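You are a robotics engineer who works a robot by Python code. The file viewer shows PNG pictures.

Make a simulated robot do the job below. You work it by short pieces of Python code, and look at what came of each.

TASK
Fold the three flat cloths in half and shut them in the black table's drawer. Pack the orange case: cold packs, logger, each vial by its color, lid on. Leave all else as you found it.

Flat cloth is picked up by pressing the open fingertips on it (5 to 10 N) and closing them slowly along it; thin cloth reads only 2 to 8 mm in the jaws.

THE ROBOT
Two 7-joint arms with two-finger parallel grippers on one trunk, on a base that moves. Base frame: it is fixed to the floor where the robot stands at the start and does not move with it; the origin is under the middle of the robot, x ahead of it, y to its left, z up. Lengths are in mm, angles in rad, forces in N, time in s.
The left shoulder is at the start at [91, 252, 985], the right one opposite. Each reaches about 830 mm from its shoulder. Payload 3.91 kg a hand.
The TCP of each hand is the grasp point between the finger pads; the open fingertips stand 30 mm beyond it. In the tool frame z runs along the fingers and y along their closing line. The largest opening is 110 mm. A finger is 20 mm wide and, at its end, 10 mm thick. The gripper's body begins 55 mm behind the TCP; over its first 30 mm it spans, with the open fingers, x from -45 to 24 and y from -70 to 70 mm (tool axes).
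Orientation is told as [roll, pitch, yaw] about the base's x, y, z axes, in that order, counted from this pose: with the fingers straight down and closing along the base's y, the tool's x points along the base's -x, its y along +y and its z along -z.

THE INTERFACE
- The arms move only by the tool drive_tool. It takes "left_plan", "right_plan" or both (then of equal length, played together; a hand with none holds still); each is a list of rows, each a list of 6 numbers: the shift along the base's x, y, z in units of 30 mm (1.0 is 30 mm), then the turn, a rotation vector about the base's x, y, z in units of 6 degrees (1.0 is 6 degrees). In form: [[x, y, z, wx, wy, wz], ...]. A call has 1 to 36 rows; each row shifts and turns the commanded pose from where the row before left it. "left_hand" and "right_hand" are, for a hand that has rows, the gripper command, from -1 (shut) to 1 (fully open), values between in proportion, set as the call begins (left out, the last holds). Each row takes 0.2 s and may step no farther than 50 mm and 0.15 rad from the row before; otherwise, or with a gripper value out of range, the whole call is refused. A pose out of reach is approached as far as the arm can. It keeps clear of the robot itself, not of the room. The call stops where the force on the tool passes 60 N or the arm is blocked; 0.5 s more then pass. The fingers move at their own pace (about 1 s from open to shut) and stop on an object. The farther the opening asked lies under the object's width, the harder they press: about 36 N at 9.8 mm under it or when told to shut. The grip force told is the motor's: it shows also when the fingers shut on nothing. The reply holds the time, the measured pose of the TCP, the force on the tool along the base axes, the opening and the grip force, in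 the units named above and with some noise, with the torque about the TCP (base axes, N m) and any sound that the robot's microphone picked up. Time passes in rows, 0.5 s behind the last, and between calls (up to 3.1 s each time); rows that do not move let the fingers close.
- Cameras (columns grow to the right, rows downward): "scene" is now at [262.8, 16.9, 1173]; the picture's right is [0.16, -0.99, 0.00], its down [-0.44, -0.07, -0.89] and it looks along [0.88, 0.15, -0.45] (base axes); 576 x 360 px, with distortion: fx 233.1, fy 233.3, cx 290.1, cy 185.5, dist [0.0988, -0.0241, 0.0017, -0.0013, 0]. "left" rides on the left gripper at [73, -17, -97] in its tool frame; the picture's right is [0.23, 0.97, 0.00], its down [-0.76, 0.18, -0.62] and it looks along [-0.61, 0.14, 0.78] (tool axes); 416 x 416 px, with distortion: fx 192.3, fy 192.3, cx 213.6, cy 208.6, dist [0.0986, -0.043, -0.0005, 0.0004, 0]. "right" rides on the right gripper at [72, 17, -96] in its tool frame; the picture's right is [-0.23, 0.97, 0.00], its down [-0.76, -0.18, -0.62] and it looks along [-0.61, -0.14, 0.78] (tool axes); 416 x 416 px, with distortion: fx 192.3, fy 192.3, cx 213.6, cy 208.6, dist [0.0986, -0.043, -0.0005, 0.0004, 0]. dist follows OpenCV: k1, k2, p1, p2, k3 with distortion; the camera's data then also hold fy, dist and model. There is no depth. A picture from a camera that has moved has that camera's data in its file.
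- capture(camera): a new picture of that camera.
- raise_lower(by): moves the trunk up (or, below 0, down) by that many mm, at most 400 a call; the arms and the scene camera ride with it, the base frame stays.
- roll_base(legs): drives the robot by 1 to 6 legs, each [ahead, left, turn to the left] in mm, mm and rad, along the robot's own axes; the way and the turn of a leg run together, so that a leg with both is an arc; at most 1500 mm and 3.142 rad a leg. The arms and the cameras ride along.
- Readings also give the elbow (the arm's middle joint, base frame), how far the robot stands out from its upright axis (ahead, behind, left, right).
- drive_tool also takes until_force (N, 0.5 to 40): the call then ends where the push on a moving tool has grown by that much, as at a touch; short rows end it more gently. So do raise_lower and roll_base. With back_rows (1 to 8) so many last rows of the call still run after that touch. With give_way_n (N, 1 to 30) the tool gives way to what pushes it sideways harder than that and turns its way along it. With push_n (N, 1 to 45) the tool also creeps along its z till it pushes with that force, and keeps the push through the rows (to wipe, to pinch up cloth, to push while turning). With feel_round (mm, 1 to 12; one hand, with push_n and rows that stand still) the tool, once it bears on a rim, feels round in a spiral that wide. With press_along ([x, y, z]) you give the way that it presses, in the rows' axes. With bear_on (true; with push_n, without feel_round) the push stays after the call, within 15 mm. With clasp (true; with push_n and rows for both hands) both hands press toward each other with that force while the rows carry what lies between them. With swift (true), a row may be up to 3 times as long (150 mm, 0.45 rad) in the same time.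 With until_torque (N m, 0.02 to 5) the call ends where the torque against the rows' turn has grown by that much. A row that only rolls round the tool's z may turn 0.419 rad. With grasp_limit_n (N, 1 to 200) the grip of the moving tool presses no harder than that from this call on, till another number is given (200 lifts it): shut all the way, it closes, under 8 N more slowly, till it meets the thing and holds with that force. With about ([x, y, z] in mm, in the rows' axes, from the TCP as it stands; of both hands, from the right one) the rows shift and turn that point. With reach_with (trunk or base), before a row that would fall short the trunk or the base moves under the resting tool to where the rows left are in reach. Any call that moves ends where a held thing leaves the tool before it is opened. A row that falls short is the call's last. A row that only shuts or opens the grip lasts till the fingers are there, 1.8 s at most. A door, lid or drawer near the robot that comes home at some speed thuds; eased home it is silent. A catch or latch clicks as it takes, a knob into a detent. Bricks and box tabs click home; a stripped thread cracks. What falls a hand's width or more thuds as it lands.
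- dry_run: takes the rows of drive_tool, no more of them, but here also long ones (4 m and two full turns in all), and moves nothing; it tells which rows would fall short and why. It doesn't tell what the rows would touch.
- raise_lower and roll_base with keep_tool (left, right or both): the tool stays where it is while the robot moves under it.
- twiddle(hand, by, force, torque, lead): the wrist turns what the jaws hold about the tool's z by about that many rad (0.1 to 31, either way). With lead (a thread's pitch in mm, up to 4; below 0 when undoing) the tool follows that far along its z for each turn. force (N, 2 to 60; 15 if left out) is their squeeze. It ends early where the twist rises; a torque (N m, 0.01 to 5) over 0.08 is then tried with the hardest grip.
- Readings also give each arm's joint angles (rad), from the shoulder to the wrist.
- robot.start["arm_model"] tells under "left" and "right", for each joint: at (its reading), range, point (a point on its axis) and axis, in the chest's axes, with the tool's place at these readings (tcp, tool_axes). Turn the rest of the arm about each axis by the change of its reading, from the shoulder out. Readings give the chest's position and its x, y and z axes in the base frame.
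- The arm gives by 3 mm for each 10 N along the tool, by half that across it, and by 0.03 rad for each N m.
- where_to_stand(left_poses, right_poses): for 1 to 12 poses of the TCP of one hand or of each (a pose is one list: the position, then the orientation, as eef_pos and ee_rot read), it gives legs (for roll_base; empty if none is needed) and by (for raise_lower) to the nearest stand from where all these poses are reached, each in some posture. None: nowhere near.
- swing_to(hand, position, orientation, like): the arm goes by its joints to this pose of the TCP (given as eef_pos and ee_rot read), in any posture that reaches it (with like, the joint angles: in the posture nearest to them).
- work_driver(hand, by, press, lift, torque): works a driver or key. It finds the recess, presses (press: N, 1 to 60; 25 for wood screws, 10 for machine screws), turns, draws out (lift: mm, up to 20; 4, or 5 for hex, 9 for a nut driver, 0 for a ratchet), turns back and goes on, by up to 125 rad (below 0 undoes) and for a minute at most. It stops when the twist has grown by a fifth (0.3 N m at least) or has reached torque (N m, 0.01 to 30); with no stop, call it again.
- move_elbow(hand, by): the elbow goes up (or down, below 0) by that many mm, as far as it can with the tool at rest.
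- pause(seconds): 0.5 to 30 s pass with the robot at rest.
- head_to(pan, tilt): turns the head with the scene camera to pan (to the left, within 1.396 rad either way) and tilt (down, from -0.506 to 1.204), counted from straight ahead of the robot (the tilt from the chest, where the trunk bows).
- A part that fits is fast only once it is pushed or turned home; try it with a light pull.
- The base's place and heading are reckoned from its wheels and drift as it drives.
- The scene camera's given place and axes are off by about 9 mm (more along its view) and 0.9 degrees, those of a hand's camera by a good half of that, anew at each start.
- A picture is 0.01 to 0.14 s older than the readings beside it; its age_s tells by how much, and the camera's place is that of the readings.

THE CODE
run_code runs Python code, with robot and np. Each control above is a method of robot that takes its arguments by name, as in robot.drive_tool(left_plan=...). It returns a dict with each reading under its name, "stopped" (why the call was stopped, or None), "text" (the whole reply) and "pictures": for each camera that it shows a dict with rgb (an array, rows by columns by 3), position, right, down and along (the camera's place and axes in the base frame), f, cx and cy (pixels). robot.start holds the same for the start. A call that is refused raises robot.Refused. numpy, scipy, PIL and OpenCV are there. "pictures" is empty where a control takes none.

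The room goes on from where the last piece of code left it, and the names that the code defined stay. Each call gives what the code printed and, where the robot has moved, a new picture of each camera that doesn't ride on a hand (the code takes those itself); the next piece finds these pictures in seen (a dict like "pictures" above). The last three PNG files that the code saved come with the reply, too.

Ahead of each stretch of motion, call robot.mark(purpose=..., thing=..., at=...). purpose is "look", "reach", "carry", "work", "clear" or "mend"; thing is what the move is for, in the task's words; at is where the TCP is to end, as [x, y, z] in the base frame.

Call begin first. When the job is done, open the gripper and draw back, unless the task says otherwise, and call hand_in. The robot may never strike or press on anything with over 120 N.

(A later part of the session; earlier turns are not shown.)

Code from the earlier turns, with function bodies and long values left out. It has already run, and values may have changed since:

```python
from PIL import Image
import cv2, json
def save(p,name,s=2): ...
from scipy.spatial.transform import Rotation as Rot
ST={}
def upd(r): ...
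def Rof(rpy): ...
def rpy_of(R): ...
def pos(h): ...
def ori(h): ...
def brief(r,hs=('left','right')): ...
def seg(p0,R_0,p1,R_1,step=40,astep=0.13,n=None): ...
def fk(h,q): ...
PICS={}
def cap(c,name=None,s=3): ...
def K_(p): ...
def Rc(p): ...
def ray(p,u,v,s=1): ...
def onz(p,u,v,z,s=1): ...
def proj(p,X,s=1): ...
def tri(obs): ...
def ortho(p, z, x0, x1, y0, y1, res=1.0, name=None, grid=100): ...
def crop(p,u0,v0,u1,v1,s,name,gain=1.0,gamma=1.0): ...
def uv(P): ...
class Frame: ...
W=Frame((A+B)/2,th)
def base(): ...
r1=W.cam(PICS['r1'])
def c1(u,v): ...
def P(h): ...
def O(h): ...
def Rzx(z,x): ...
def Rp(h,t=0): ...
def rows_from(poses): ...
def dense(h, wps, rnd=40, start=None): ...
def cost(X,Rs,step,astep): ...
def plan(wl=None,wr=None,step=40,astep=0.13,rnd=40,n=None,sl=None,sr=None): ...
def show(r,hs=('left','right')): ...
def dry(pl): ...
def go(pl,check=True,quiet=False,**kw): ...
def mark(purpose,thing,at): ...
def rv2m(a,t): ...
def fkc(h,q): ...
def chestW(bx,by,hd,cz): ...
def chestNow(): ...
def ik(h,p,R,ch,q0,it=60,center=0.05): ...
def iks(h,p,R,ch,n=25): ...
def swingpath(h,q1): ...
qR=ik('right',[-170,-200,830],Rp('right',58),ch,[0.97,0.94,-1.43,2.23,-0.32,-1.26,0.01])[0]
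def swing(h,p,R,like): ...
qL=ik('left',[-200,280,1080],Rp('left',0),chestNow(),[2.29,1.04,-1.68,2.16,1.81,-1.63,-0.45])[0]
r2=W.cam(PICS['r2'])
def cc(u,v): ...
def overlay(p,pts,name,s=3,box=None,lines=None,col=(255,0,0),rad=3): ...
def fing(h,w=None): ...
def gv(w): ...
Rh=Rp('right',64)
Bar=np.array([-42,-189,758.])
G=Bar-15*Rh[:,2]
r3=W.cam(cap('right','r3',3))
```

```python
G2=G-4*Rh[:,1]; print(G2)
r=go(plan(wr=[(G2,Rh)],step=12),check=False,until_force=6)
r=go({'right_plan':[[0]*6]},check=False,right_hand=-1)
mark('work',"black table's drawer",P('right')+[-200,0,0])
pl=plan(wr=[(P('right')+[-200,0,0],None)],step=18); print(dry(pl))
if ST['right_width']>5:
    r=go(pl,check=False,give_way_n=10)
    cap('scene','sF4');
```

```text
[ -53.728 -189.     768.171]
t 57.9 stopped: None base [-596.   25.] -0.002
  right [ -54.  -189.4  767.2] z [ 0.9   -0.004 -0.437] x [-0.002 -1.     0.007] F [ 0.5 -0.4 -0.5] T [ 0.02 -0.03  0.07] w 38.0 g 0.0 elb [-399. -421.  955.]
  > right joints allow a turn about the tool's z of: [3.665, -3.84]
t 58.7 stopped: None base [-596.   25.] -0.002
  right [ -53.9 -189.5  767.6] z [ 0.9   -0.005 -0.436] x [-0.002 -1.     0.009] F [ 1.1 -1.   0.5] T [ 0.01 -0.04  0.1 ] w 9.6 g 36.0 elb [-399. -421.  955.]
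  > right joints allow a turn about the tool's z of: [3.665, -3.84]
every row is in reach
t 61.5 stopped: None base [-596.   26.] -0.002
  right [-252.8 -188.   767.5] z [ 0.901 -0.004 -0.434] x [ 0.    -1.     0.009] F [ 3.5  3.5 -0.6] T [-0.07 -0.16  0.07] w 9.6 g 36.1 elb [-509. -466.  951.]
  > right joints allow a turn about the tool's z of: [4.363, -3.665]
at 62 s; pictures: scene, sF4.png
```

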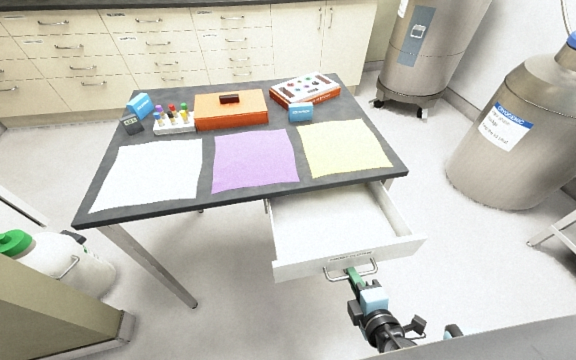

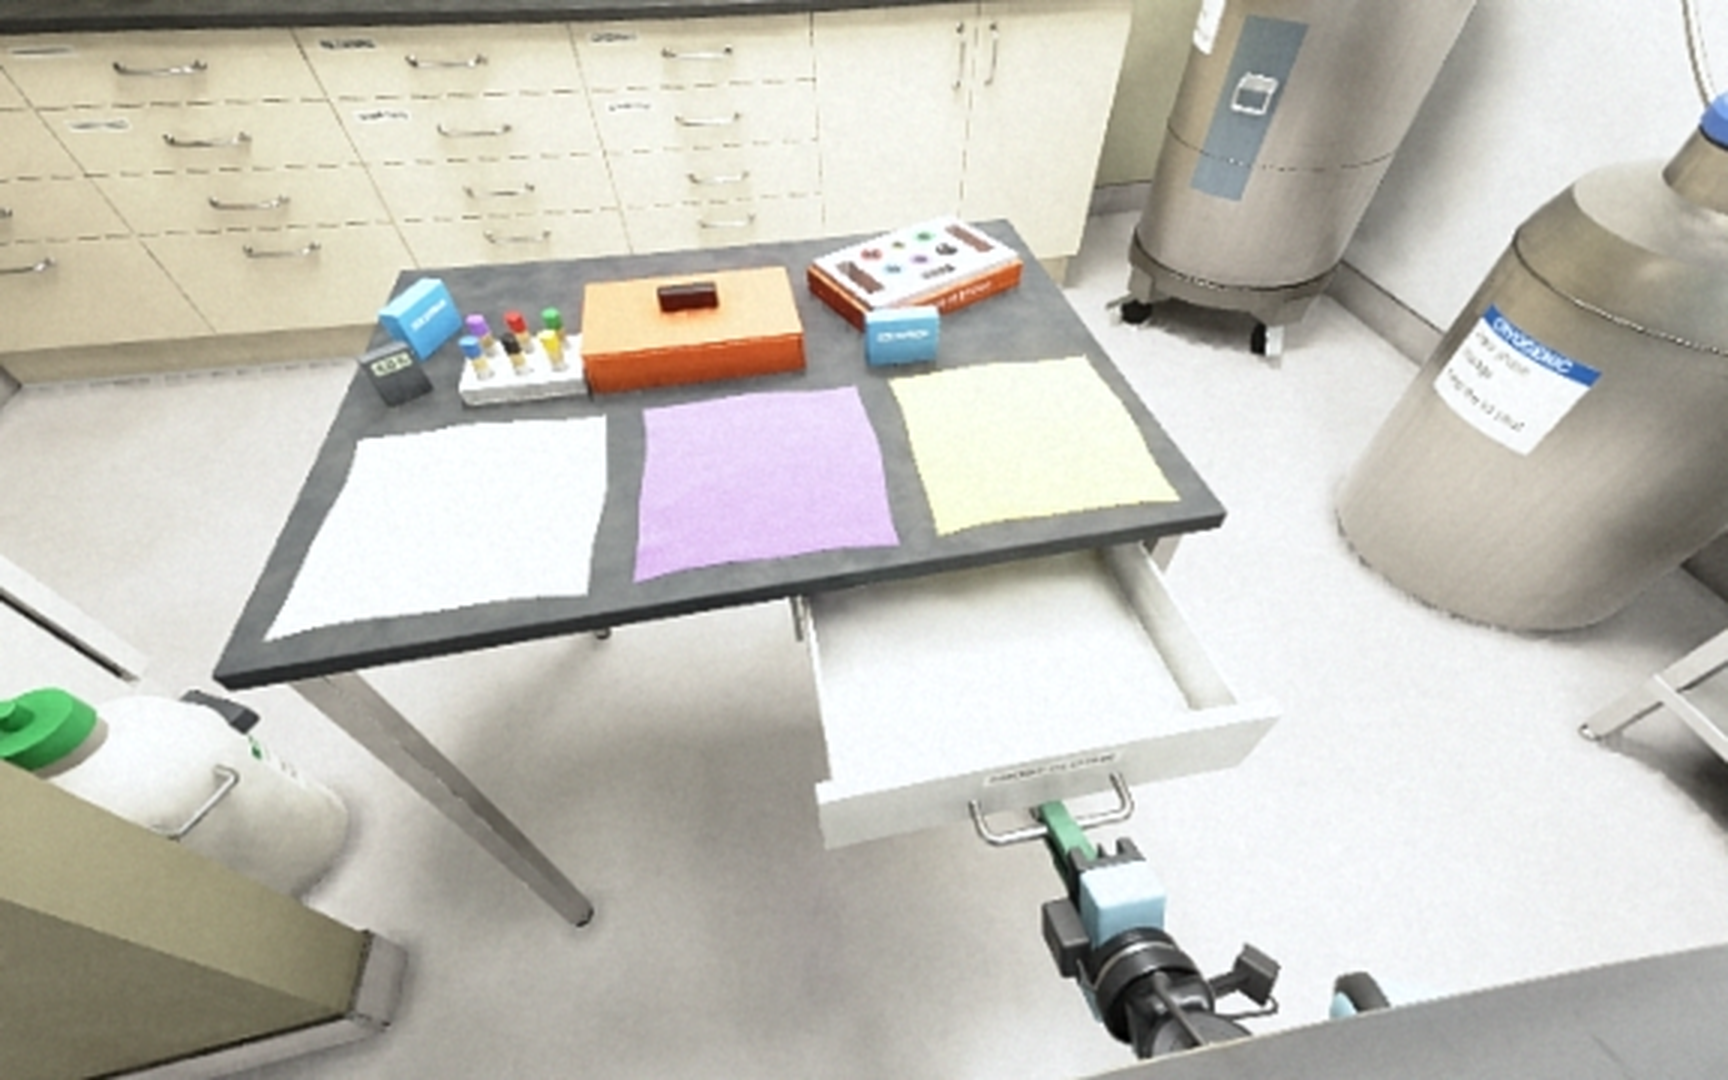

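```python
mark('reach','cloths',[-200,280,1080])
swing('left',[-200,280,1080],Rp('left',0),qL)
l3=W.cam(cap('left','l3',3)); print(P('right'),ST['right_contact_force'],ST['stands out'])
```

```text
t 66.5 stopped: None base [-596.   26.] -0.002
  left [-199.7  280.6 1079.8] z [-0.002 -0.002 -1.   ] x [-0.002  1.    -0.002] F [-0.1  0.   0. ] T [-0.   -0.01  0.  ] w 110.0 g 0.0 elb [-360.  543. 1249.]
[2.311, 1.04, -1.71, 2.155, 1.82, -1.616, -0.45]
[-252.761 -188.028  767.5  ] [-1.9, -4.4, -0.5] [470.0, 280.0, 590.0, 560.0]
at 66 s; pictures: scene, l3.png
```

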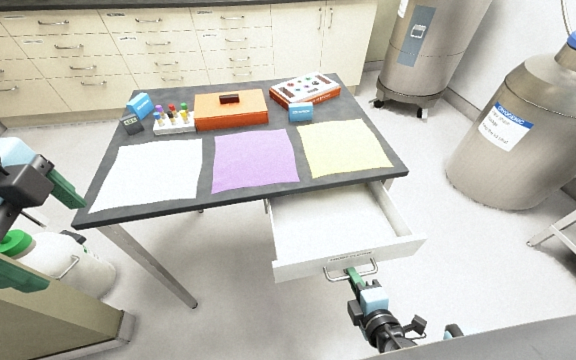

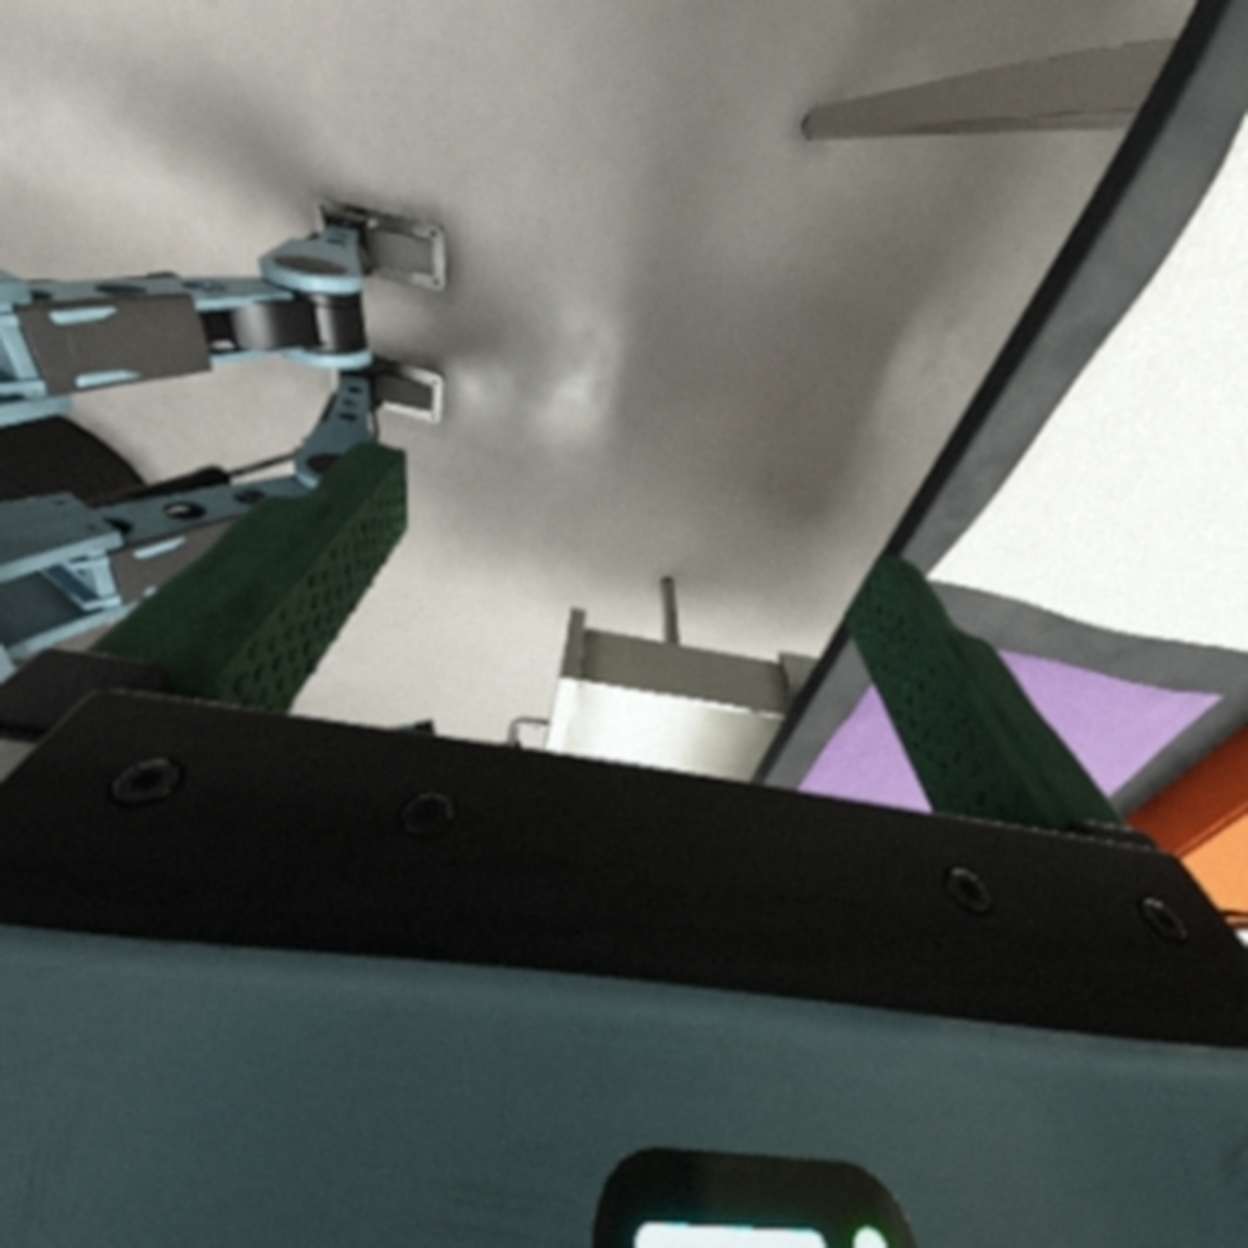

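```python
def ony(p,u,v,y,s=1):
    o,d=ray(p,u,v,s); return o+d*(y-o[1])/d[1]
def onx(p,u,v,x,s=1):
    o,d=ray(p,u,v,s); return o+d*(x-o[0])/d[0]
print('toe',onz(l3,445,258,10,3),onz(l3,442,398,10,3))
for y in (150,180): print('knee',ony(l3,365,325,y,3),'thigh',ony(l3,200,335,y,3),ony(l3,30,350,y,3))
for y in (25,60): print('pelvis',ony(l3,120,530,y,3),ony(l3,0,560,y,3))
sF4=W.cam(PICS['sF4'])
print('front top L',tri([(l3,560,678,3),(sF4,817,798,3)]),'bottom L',tri([(l3,571,608,3),(sF4,826,848,3)]))
for n,u,v in [('front TL out',817,797),('front TL in',818,785),('front TR out',1281,712),('front TR in',1270,700)]: print(n,onz(sF4,u,v,820,3))
for n,u,v in [('side L',830,778),('side L',808,598),('side R',1233,703),('side R',1137,545)]: print(n,onz(sF4,u,v,808,3))
for n,u,v in [('floor R',1190,705),('floor R',1105,560)]: print(n,ony(sF4,u,v,-360,3),onz(sF4,u,v,735,3))
crop(PICS['sF4'],250,160,440,300,8,'c1',gamma=2.5)
```

```text
toe [-505.573  137.743   10.   ] [-509.023  -92.656   10.   ]
knee [-461.839  150.     503.336] thigh [-540.944  150.     641.001] [-593.357  150.     740.008]
knee [-425.798  180.     602.47 ] thigh [-493.261  180.     719.873] [-537.96   180.     804.308]
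pelvis [-563.395   25.     755.452] [-602.018   25.     814.452]
pelvis [-526.522   60.     800.309] [-561.034   60.     853.03 ]
front top L (array([-202.311,   -0.592,  815.769]), [3.8, 3.8]) bottom L (array([-202.932,   -2.672,  711.749]), [3.4, 3.4])
front TL out [-199.475   -2.01   820.   ]
front TL in [-190.387   -4.196  820.   ]
front TR out [-203.942 -388.193  820.   ]
front TR in [-192.33  -386.082  820.   ]
side L [-181.497  -14.617  808.   ]
side L [  2.412 -24.027 808.   ]
side R [-183.951 -363.334  808.   ]
side R [   1.112 -368.129  808.   ]
floor R [-154.704 -360.     754.43 ] [-145.907 -371.864  735.   ]
floor R [  28.914 -360.     755.117] [  44.248 -372.297  735.   ]
at 66 s; pictures: c1.png
```

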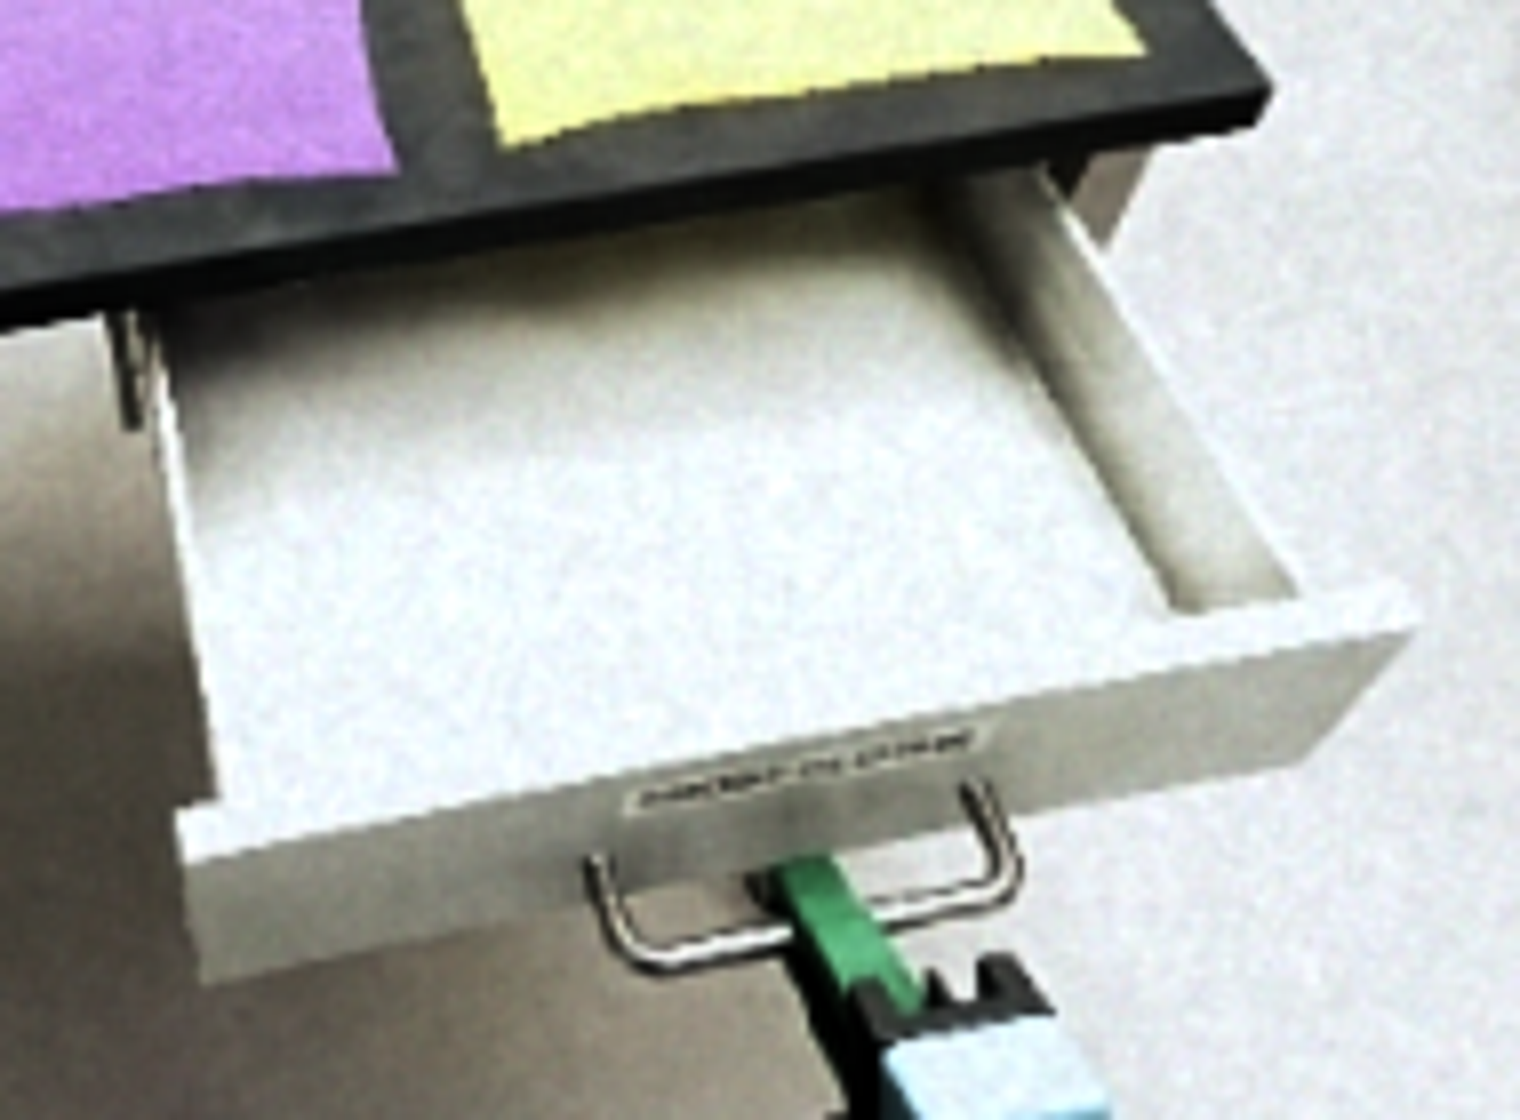

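```python
mark('work',"black table's drawer",P('right')+[-90,0,0])
pl=plan(wr=[(P('right')+[-90,1.5,0],None)],step=12); print(dry(pl))
r=go(pl,check=False,until_force=10)
```

```text
every row is in reach
t 70.5 stopped: None base [-596.   25.] -0.002
  right [-342.  -187.7  767.1] z [ 0.9   -0.003 -0.436] x [ 0.001 -1.     0.009] F [ 3.9 -0.8 -0.6] T [-0.01 -0.13  0.16] w 9.6 g 35.8 elb [-551. -474.  956.]
  > right joints allow a turn about the tool's z of: [2.967, -3.665]
at 71 s; pictures: scene
```

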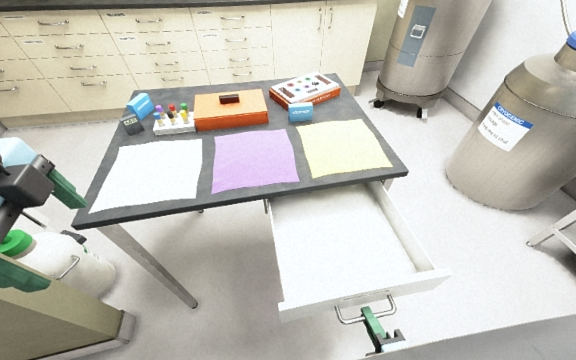

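```python
p0=P('right'); R_=O('right')
wr=[(p0-32*R_[:,2],R_),([-372,-215,850],Rp('right',70)),([-270,-250,915],Rp('right',58)),([-120,-220,1000],Rp('right',25)),([-36,-113,1090],Rp('right',0))]
wl=[([-36,71,1090],Rp('left',0))]
pl=plan(wl,wr); print(len(pl['right_plan']),dry(pl))
```

```text
15 right hand would fall short: row 4, 5, 6, 7, 8, 9, 10, 11, 12, 13, 14, 15 (row 4: joint 4 at its end (1 is at the shoulder); short by 33.0 mm and 0.052 rad; another posture of the arm reaches the last pose; with reach_with the robot looks for a place from which the rows are in reach)
at 71 s; pictures: scene
```

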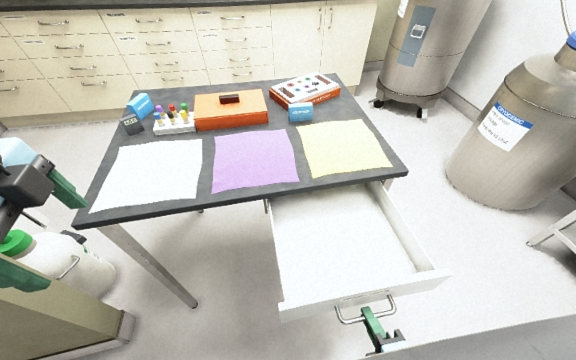

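```python
for q4 in (0.05,0.5,1,2.25,2.51):
    q=np.array([1,1,-1,q4,0,0,0]); _,_,ps,_=fkc('right',q); print(q4,np.linalg.norm(ps[5]-ps[1]))
wr=[(p0-32*R_[:,2],R_),([-368,-340,855],Rp('right',68)),([-250,-370,920],Rp('right',54)),([-110,-280,1000],Rp('right',24)),([-36,-113,1090],Rp('right',0))]
pl=plan(wl,wr,rnd=50); print(len(pl['right_plan']),dry(pl))
```

```text
0.05 641.3278247555096
0.5 635.0023627407934
1 590.5617232511079
2.25 330.8930443917719
2.51 256.9482991641492
18 right hand would fall short: row 7, 8, 9, 10, 11, 12, 13, 14, 15, 16, 17, 18 (row 7: joint 4 at its end (1 is at the shoulder); short by 36.0 mm and 0.07 rad; another posture of the arm reaches the last pose; with reach_with the robot looks for a place from which the rows are in reach)
at 71 s; pictures: scene
```

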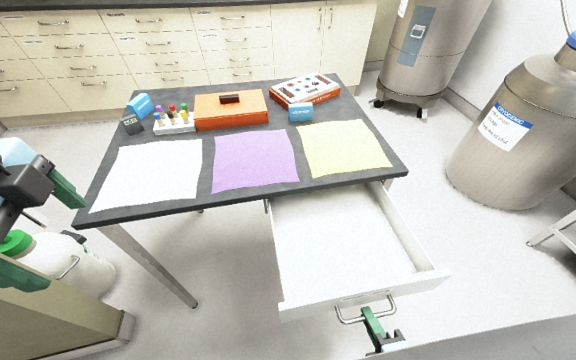

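```python
wr=[(p0-32*R_[:,2],R_),([-368,-380,835],Rp('right',68)),([-245,-470,910],Rp('right',54)),([-90,-330,1000],Rp('right',22)),([-36,-113,1090],Rp('right',0))]
pl=plan(wl,wr,rnd=50); t=dry(pl); print(len(pl['right_plan']),t)
if 'every row' in t:
    mark('clear',"black table's drawer handle",p0-32*R_[:,2])
    go({'right_plan':[[0]*6]},check=False,right_hand=gv(34),quiet=True)
    mark('reach','yellow cloth',[-36,-113,1090])
    go(pl,check=False,left_hand=gv(56)); print(ST['left_joint angles'],ST['right_joint angles'],ST['stands out'])
```

```text
22 right hand would fall short: row 21, 22 (row 21: joint 2 at its end (1 is at the shoulder); short by 10.0 mm and 0.017 rad; another posture of the arm reaches the last pose; with reach_with the robot looks for a place from which the rows are in reach)
at 71 s; pictures: scene
```

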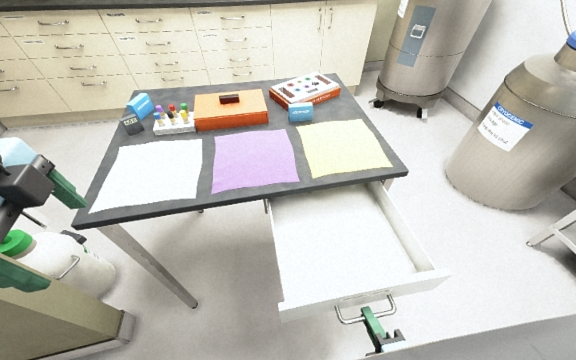

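```python
def sim(h,rows,q0=None,start=None,ch=None,center=0.0,every=2):
    q=np.array(q0 if q0 is not None else ST[h+'_joint angles']); p,R=start if start else (P(h),O(h)); ch=ch or chestNow()
    for i,rw in enumerate(rows):
        rw=np.array(rw); p=p+W.R.T@rw[:3]*30; R=Rot.from_rotvec(W.R.T@rw[3:]*np.radians(6)).as_matrix()@R
        q,e,m,el=ik(h,p,R,ch,q,it=12,center=center)
        if every and (i%every==0 or i==len(rows)-1): print(i+1,p.round(0),q.round(2),round(e,1),round(m,2),el.round(0))
    return q
print(ST['right_joint angles']); sim('right',pl['right_plan']); sim('left',pl['left_plan'],every=7);
```

```text
[0.368, 0.908, -1.436, 2.217, -1.054, -1.358, 0.175]
1 [-371. -198.  784.] [ 0.31  0.97 -1.47  2.29 -1.13 -1.4   0.19] 0.0 0.23 [-564. -487.  971.]
3 [-370. -272.  805.] [ 0.3   1.23 -1.46  2.34 -1.18 -1.34  0.4 ] 0.0 0.17 [-561. -534. 1045.]
5 [-368. -346.  826.] [ 0.29  1.47 -1.45  2.33 -1.25 -1.28  0.66] 0.0 0.18 [-556. -559. 1122.]
7 [-333. -406.  856.] [ 0.36  1.71 -1.38  2.34 -1.15 -1.09  0.83] 0.0 0.17 [-548. -564. 1201.]
9 [-278. -446.  890.] [ 0.46  1.87 -1.21  2.32 -0.91 -0.76  0.86] 0.0 0.19 [-549. -557. 1257.]
11 [-216. -443.  927.] [ 0.31  1.97 -0.74  2.3  -0.25 -0.5   0.5 ] 0.0 0.21 [-524. -546. 1293.]
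13 [-163. -396.  958.] [-0.09  2.26 -0.21  2.26  0.35 -0.42  0.35] 0.0 0.25 [-434. -492. 1357.]
15 [-111. -348.  988.] [-0.23  2.56 -0.13  2.09  0.87 -0.06  0.32] 101.3 0.01 [-372. -420. 1395.]
17 [ -79. -286. 1018.] [-0.27  2.56 -0.1   1.96  0.32  0.24  1.18] 248.9 0.01 [-364. -419. 1388.]
19 [ -62. -217. 1047.] [-0.35  2.56  0.43  1.77 -0.88  0.76  2.27] 106.9 0.01 [-343. -406. 1379.]
21 [ -45. -148. 1076.] [-0.71  2.56  1.09  1.52 -1.18  1.33  2.46] 73.1 0.01 [-287. -395. 1307.]
22 [ -36. -113. 1090.] [-0.84  2.56  1.3   1.39 -1.23  1.51  2.49] 131.2 0.01 [-274. -393. 1279.]
1 [-192.  271. 1080.] [ 2.3   1.   -1.71  2.13  1.82 -1.61 -0.44] 0.0 0.39 [-350.  536. 1252.]
8 [-140.  204. 1084.] [ 2.27  0.74 -1.7   1.9   1.82 -1.57 -0.41] 0.0 0.43 [-290.  473. 1265.]
15 [ -88.  138. 1087.] [ 2.24  0.49 -1.7   1.62  1.83 -1.57 -0.45] 0.0 0.44 [-249.  402. 1269.]
22 [ -36.   71. 1090.] [ 2.2   0.22 -1.69  1.24  1.83 -1.59 -0.56] 0.0 0.41 [-224.  315. 1266.]
at 71 s; pictures: none, as the robot has not moved
```

```python
wr=[(p0-32*R_[:,2],R_),([-368,-270,875],Rp('right',84)),([-220,-270,920],Rp('right',76)),([-70,-200,990],Rp('right',38)),([-36,-113,1090],Rp('right',0))]
pl=plan(wl,wr,rnd=50); t=dry(pl); print(len(pl['right_plan']),t); sim('right',pl['right_plan']);
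```

```text
18 every row is in reach
1 [-370. -194.  789.] [ 0.31  0.95 -1.47  2.29 -1.16 -1.41  0.18] 0.0 0.23 [-565. -485.  968.]
3 [-368. -246.  848.] [ 0.28  1.15 -1.48  2.36 -1.4  -1.46  0.34] 0.0 0.15 [-566. -522. 1023.]
5 [-316. -270.  891.] [ 0.39  1.28 -1.39  2.46 -1.28 -1.39  0.36] 0.0 0.06 [-547. -541. 1061.]
7 [-241. -268.  914.] [ 0.58  1.28 -1.25  2.49 -0.89 -1.25  0.22] 0.0 0.02 [-520. -541. 1066.]
9 [-179. -251.  939.] [ 0.84  1.19 -1.12  2.5  -0.27 -1.23 -0.08] 0.0 0.02 [-476. -530. 1058.]
11 [-121. -224.  966.] [ 1.13  1.   -1.03  2.36  0.33 -1.39 -0.36] 0.0 0.15 [-404. -499. 1050.]
13 [ -74. -194.  998.] [ 1.37  0.79 -0.99  2.11  0.72 -1.6  -0.52] 0.0 0.4 [-332. -451. 1061.]
15 [ -56. -163. 1032.] [ 1.54  0.6  -0.96  1.86  0.98 -1.81 -0.59] 0.0 0.2 [-280. -401. 1086.]
17 [ -42. -130. 1071.] [ 1.69  0.41 -0.95  1.55  1.17 -1.99 -0.64] 0.0 0.02 [-242. -342. 1122.]
18 [ -36. -113. 1090.] [ 1.81  0.34 -1.04  1.36  1.32 -2.   -0.65] 5.0 0.01 [-230. -319. 1157.]
at 71 s; pictures: scene
```

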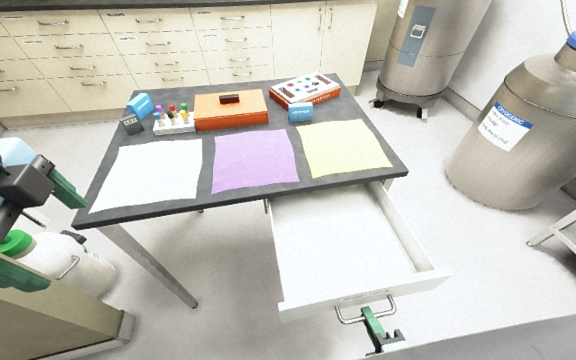

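```python
mark('clear',"black table's drawer handle",p0-32*R_[:,2])
go({'right_plan':[[0]*6]},check=False,right_hand=gv(34),quiet=True)
mark('reach','yellow cloth',[-36,-113,1090])
go(pl,check=False,left_hand=gv(56)); print(ST['left_joint angles'],ST['right_joint angles'],ST['stands out'])
cap('scene','sF5');
```

```text
t 75.5 stopped: None base [-596.   26.] -0.002
  left [ -36.7   69.9 1089.5] z [-0.002  0.002 -1.   ] x [0.002 1.    0.002] F [-0.6  0.3 -0.2] T [-0.03 -0.1   0.01] w 55.6 g 0.0 elb [-224.  315. 1261.]
  right [ -37.7 -113.3 1090.5] z [-0.005  0.002 -1.   ] x [-0.006 -1.    -0.002] F [0.1 0.1 0. ] T [-0.01  0.01  0.  ] w 33.6 g 0.2 elb [-233. -334. 1191.]
  > left joints allow a turn about the tool's z of: [2.443, -3.665]
  > right joints allow a turn about the tool's z of: [3.491, -2.269]
[2.189, 0.223, -1.669, 1.234, 1.808, -1.609, -0.56] [1.939, 0.389, -1.257, 1.356, 1.499, -1.874, -0.62] [620.0, 280.0, 360.0, 430.0]
at 75 s; pictures: scene, sF5.png
```

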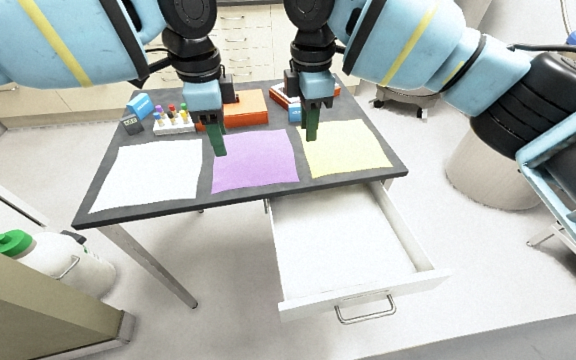

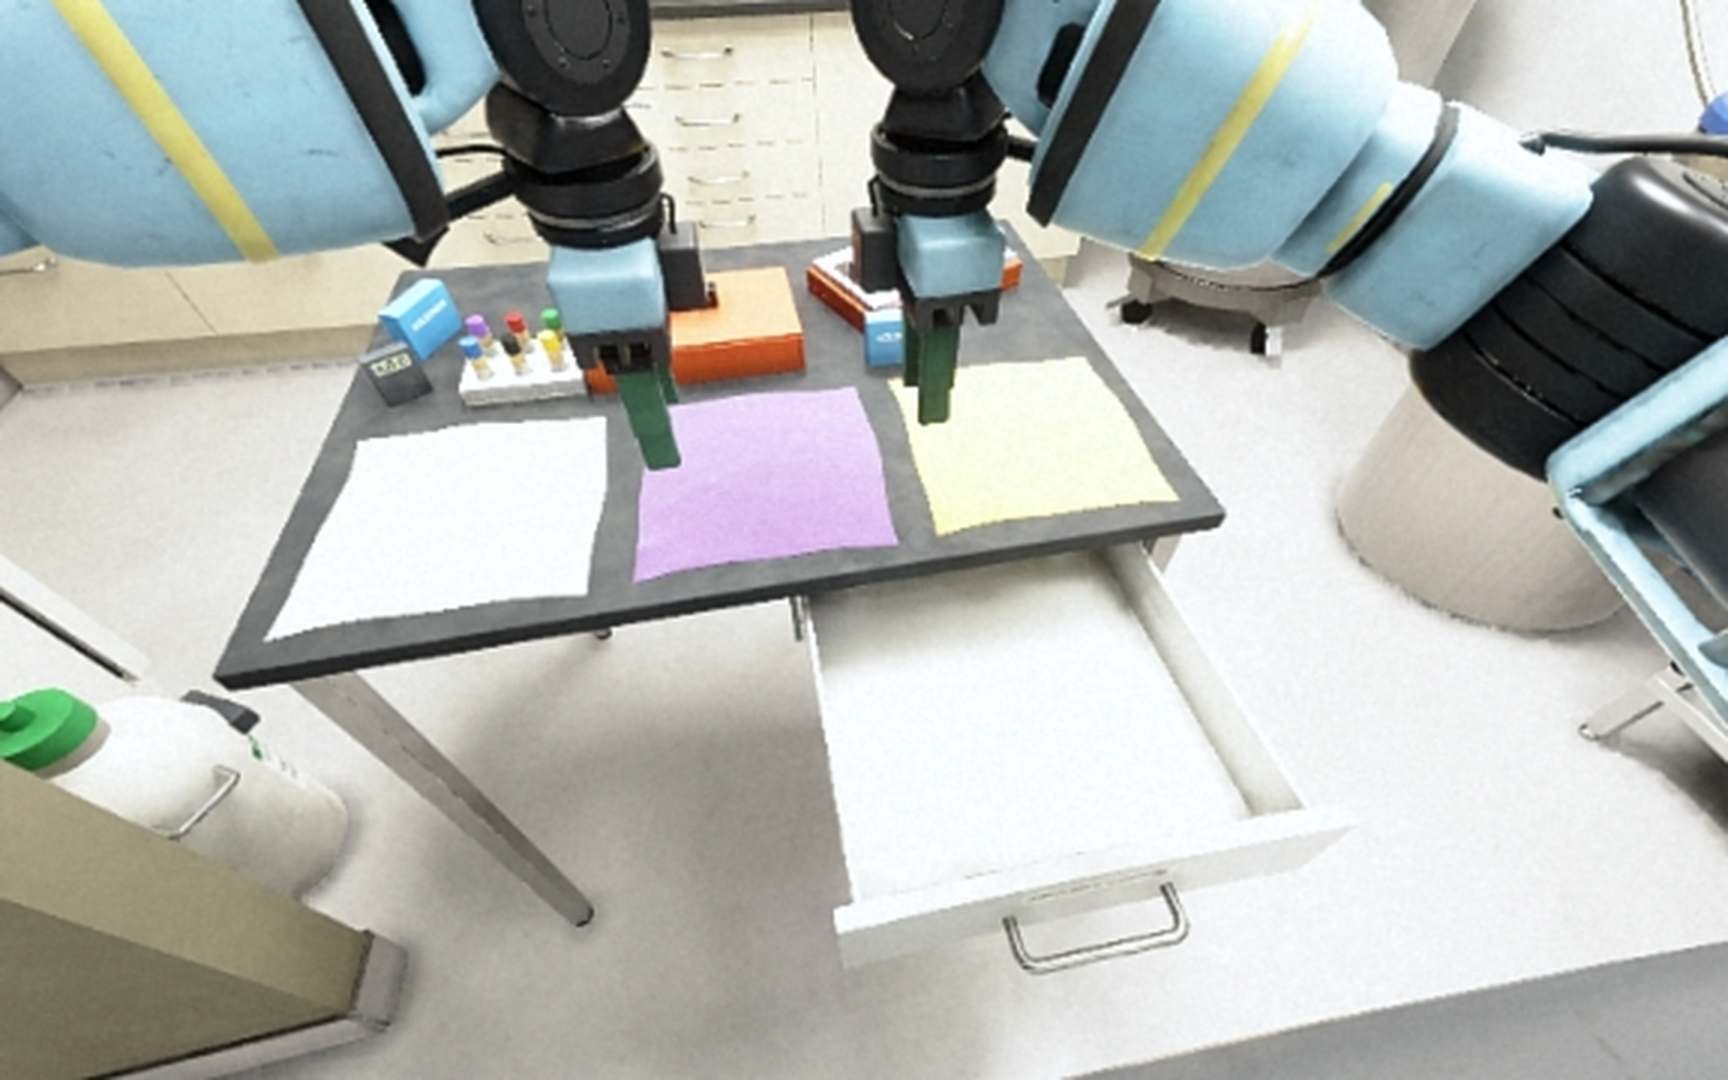

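```python
def roll_to(x,y,hd=0.0,**kw):
    b,h=base(); d=np.array([x,y])-b; dh=hd-h
    Rb=np.array([[np.cos(h+dh/2),np.sin(h+dh/2)],[-np.sin(h+dh/2),np.cos(h+dh/2)]]); l=Rb@d
    if abs(dh)>1e-3: l=l*(dh/2)/np.sin(dh/2)
    if abs(dh)<0.01: dh=0
    r=upd(robot.roll_base(legs=[[float(l[0]),float(l[1]),float(dh)]],**kw)); show(r); return r
mark('reach','yellow cloth',[84,-383,1000])
r=upd(robot.raise_lower(by=-90)); show(r); print(ST['chest position'],ST['chest axes'])
roll_to(-478,-245)
l4=W.cam(cap('left','l4',2)); r4=W.cam(cap('right','r4',2)); cap('scene','sF6');
```

```text
t 77.1 stopped: None base [-596.   26.] -0.002
  left [ -35.9   70.  1000.2] z [ 0.     0.003 -1.   ] x [0.003 1.    0.003] F [-0.1  0.3 -0.2] T [-0.03 -0.01  0.  ] w 55.6 g 0.1 elb [-192.  306. 1068.]
  right [ -37.8 -113.1 1001.8] z [-0.002  0.    -1.   ] x [-0.005 -1.     0.   ] F [-0.1  0.  -0.1] T [0. 0. 0.] w 33.6 g 0.0 elb [-211. -334. 1065.]
[1599.1, 386.7, 1099.2] [[-0.834, -0.2161, -0.5077], [0.2509, -0.968, 0.0], [-0.4915, -0.1274, 0.8615]]
t 80.2 stopped: None base [-482. -253.] -0.008
  left [  79.  -199.3  999.9] z [-0.002  0.003 -1.   ] x [0.002 1.    0.003] F [-0.2  0.1  0. ] T [-0.01 -0.02 -0.01] w 55.6 g 0.0 elb [ -77.   37. 1068.]
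  right [  78.1 -382.4 1001. ] z [-0.004  0.    -1.   ] x [-0.004 -1.     0.   ] F [-0.1 -0.2  0.2] T [ 0.03 -0.02  0.01] w 33.6 g 0.0 elb [ -96. -604. 1064.]
at 80 s; pictures: scene, l4.png, r4.png, sF6.png
```

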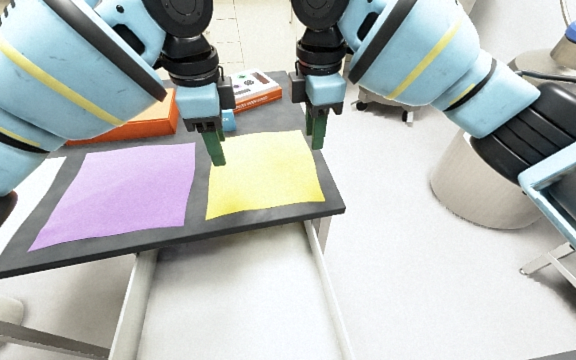

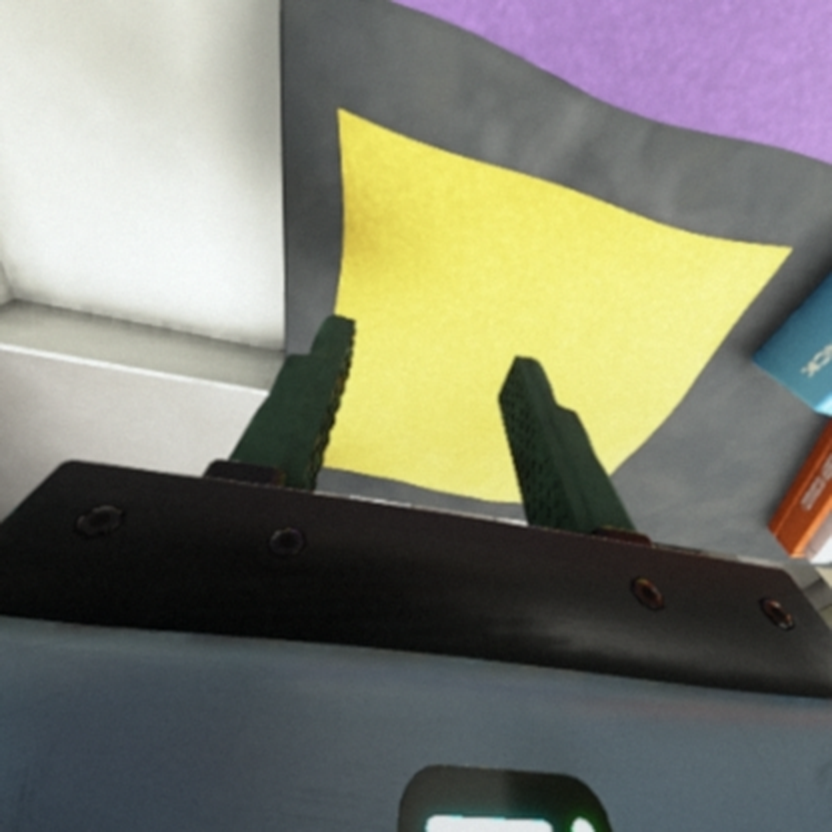

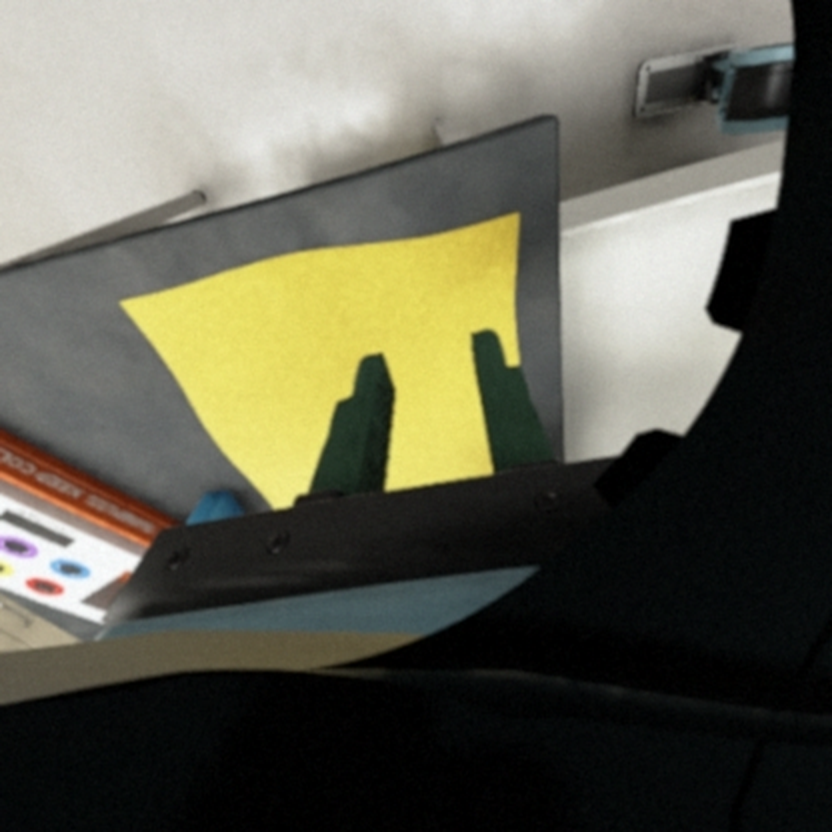

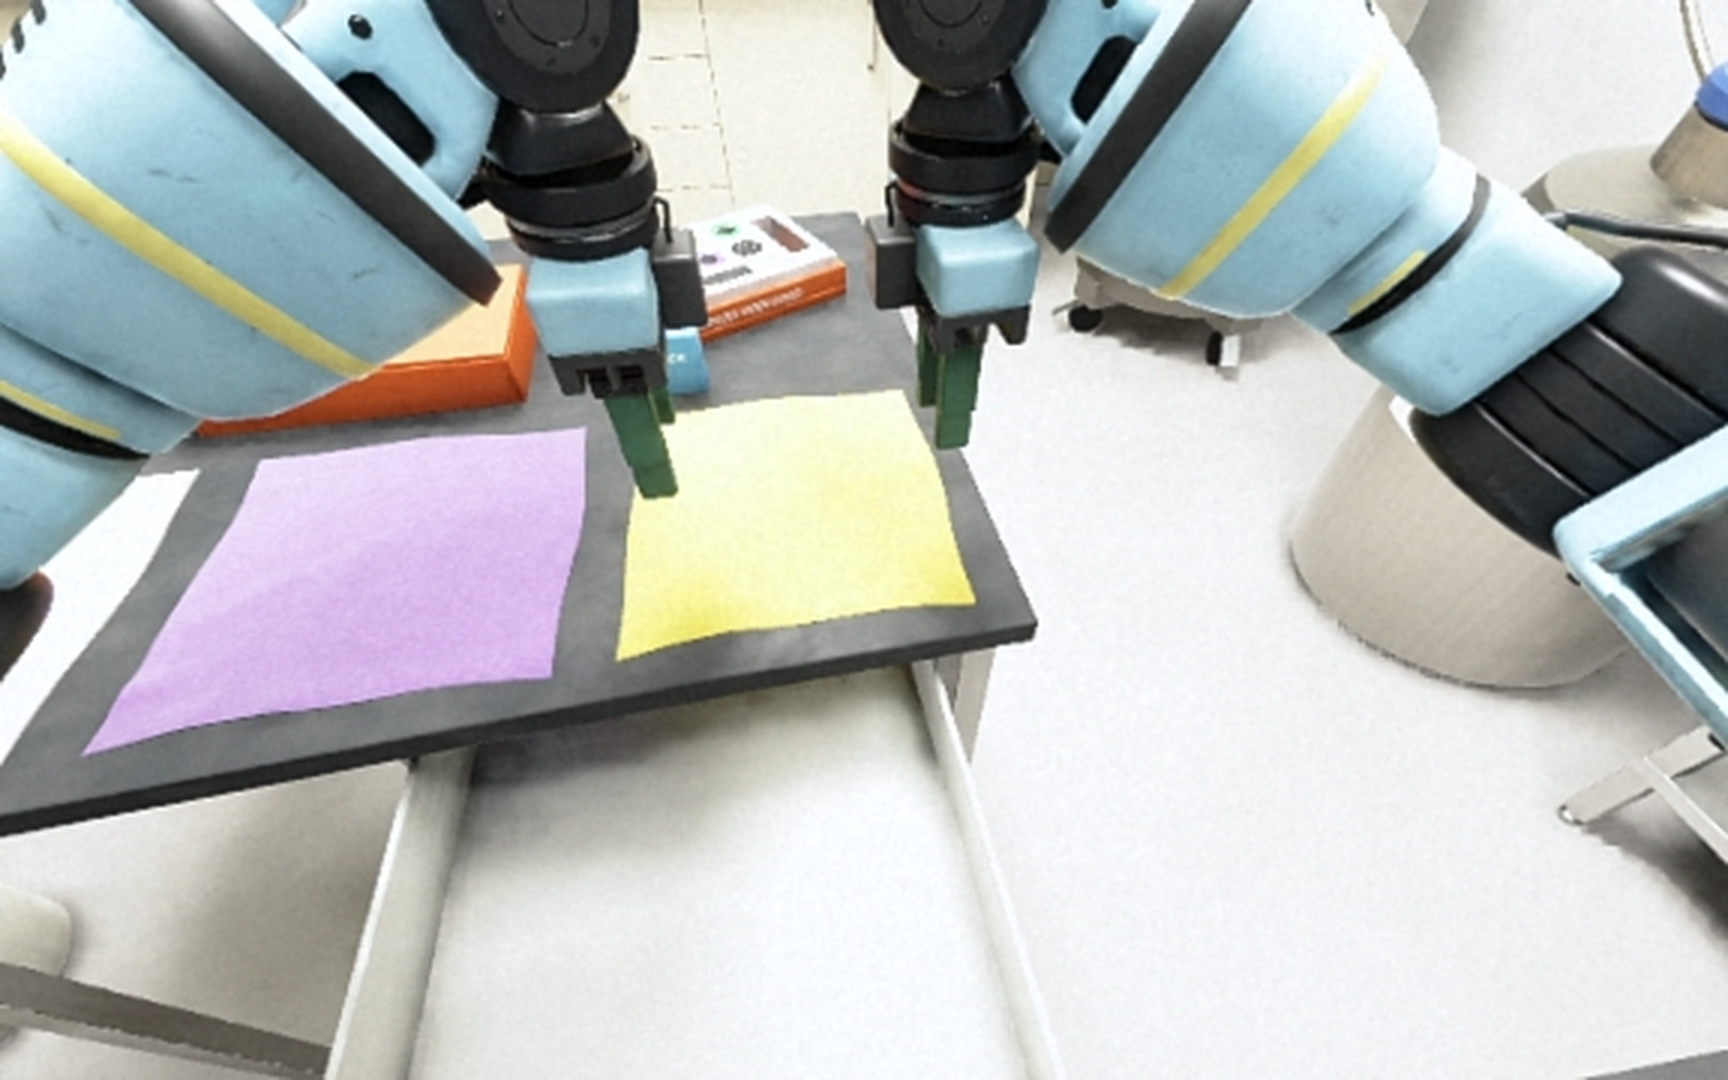

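```python
sF6=W.cam(PICS['sF6'])
print('L near corner',onz(l4,338,107,846,2),onz(sF6,617,661,846,3),tri([(l4,338,107,2),(sF6,617,661,3)]))
print('L far corner',onz(l4,793,248,846,2))
print('R near corner',onz(r4,520,212,846,2),onz(sF6,975,603,846,3),tri([(r4,520,212,2),(sF6,975,603,3)]))
print('R far corner',onz(r4,119,302,846,2),onz(sF6,901,390,846,3))
print('table corner',onz(r4,555,116,845,2),onz(sF6,1037,622,845,3))
a=ortho(l4,846,-40,340,-480,-120,0.6,None,50); b=ortho(r4,846,-40,340,-480,-120,0.6,None,50); c=ortho(sF6,846,-40,340,-480,-120,0.6,None,50)
Image.fromarray(np.hstack([a,b,c])).save('o1.png')
overlay(l4,None,'c1',8,(110,140,330,280),fing('left')); overlay(r4,None,'c2',8,(110,140,330,280),fing('right'))
```

```text
L near corner [  19.356 -139.781  846.   ] [  22.669 -155.336  846.   ] (array([  21.707, -147.276,  843.619]), [7.9, 7.9])
L far corner [ 288.799 -145.69   846.   ]
R near corner [  20.342 -394.139  846.   ] [  19.554 -404.164  846.   ] (array([  18.821, -399.041,  850.844]), [4.4, 4.4])
R far corner [ 278.155 -398.285  846.   ] [ 281.404 -411.99   846.   ]
table corner [   0.434 -432.021  845.   ] [  -4.62  -442.005  845.   ]
at 80 s; pictures: o1.png, c1.png, c2.png
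```

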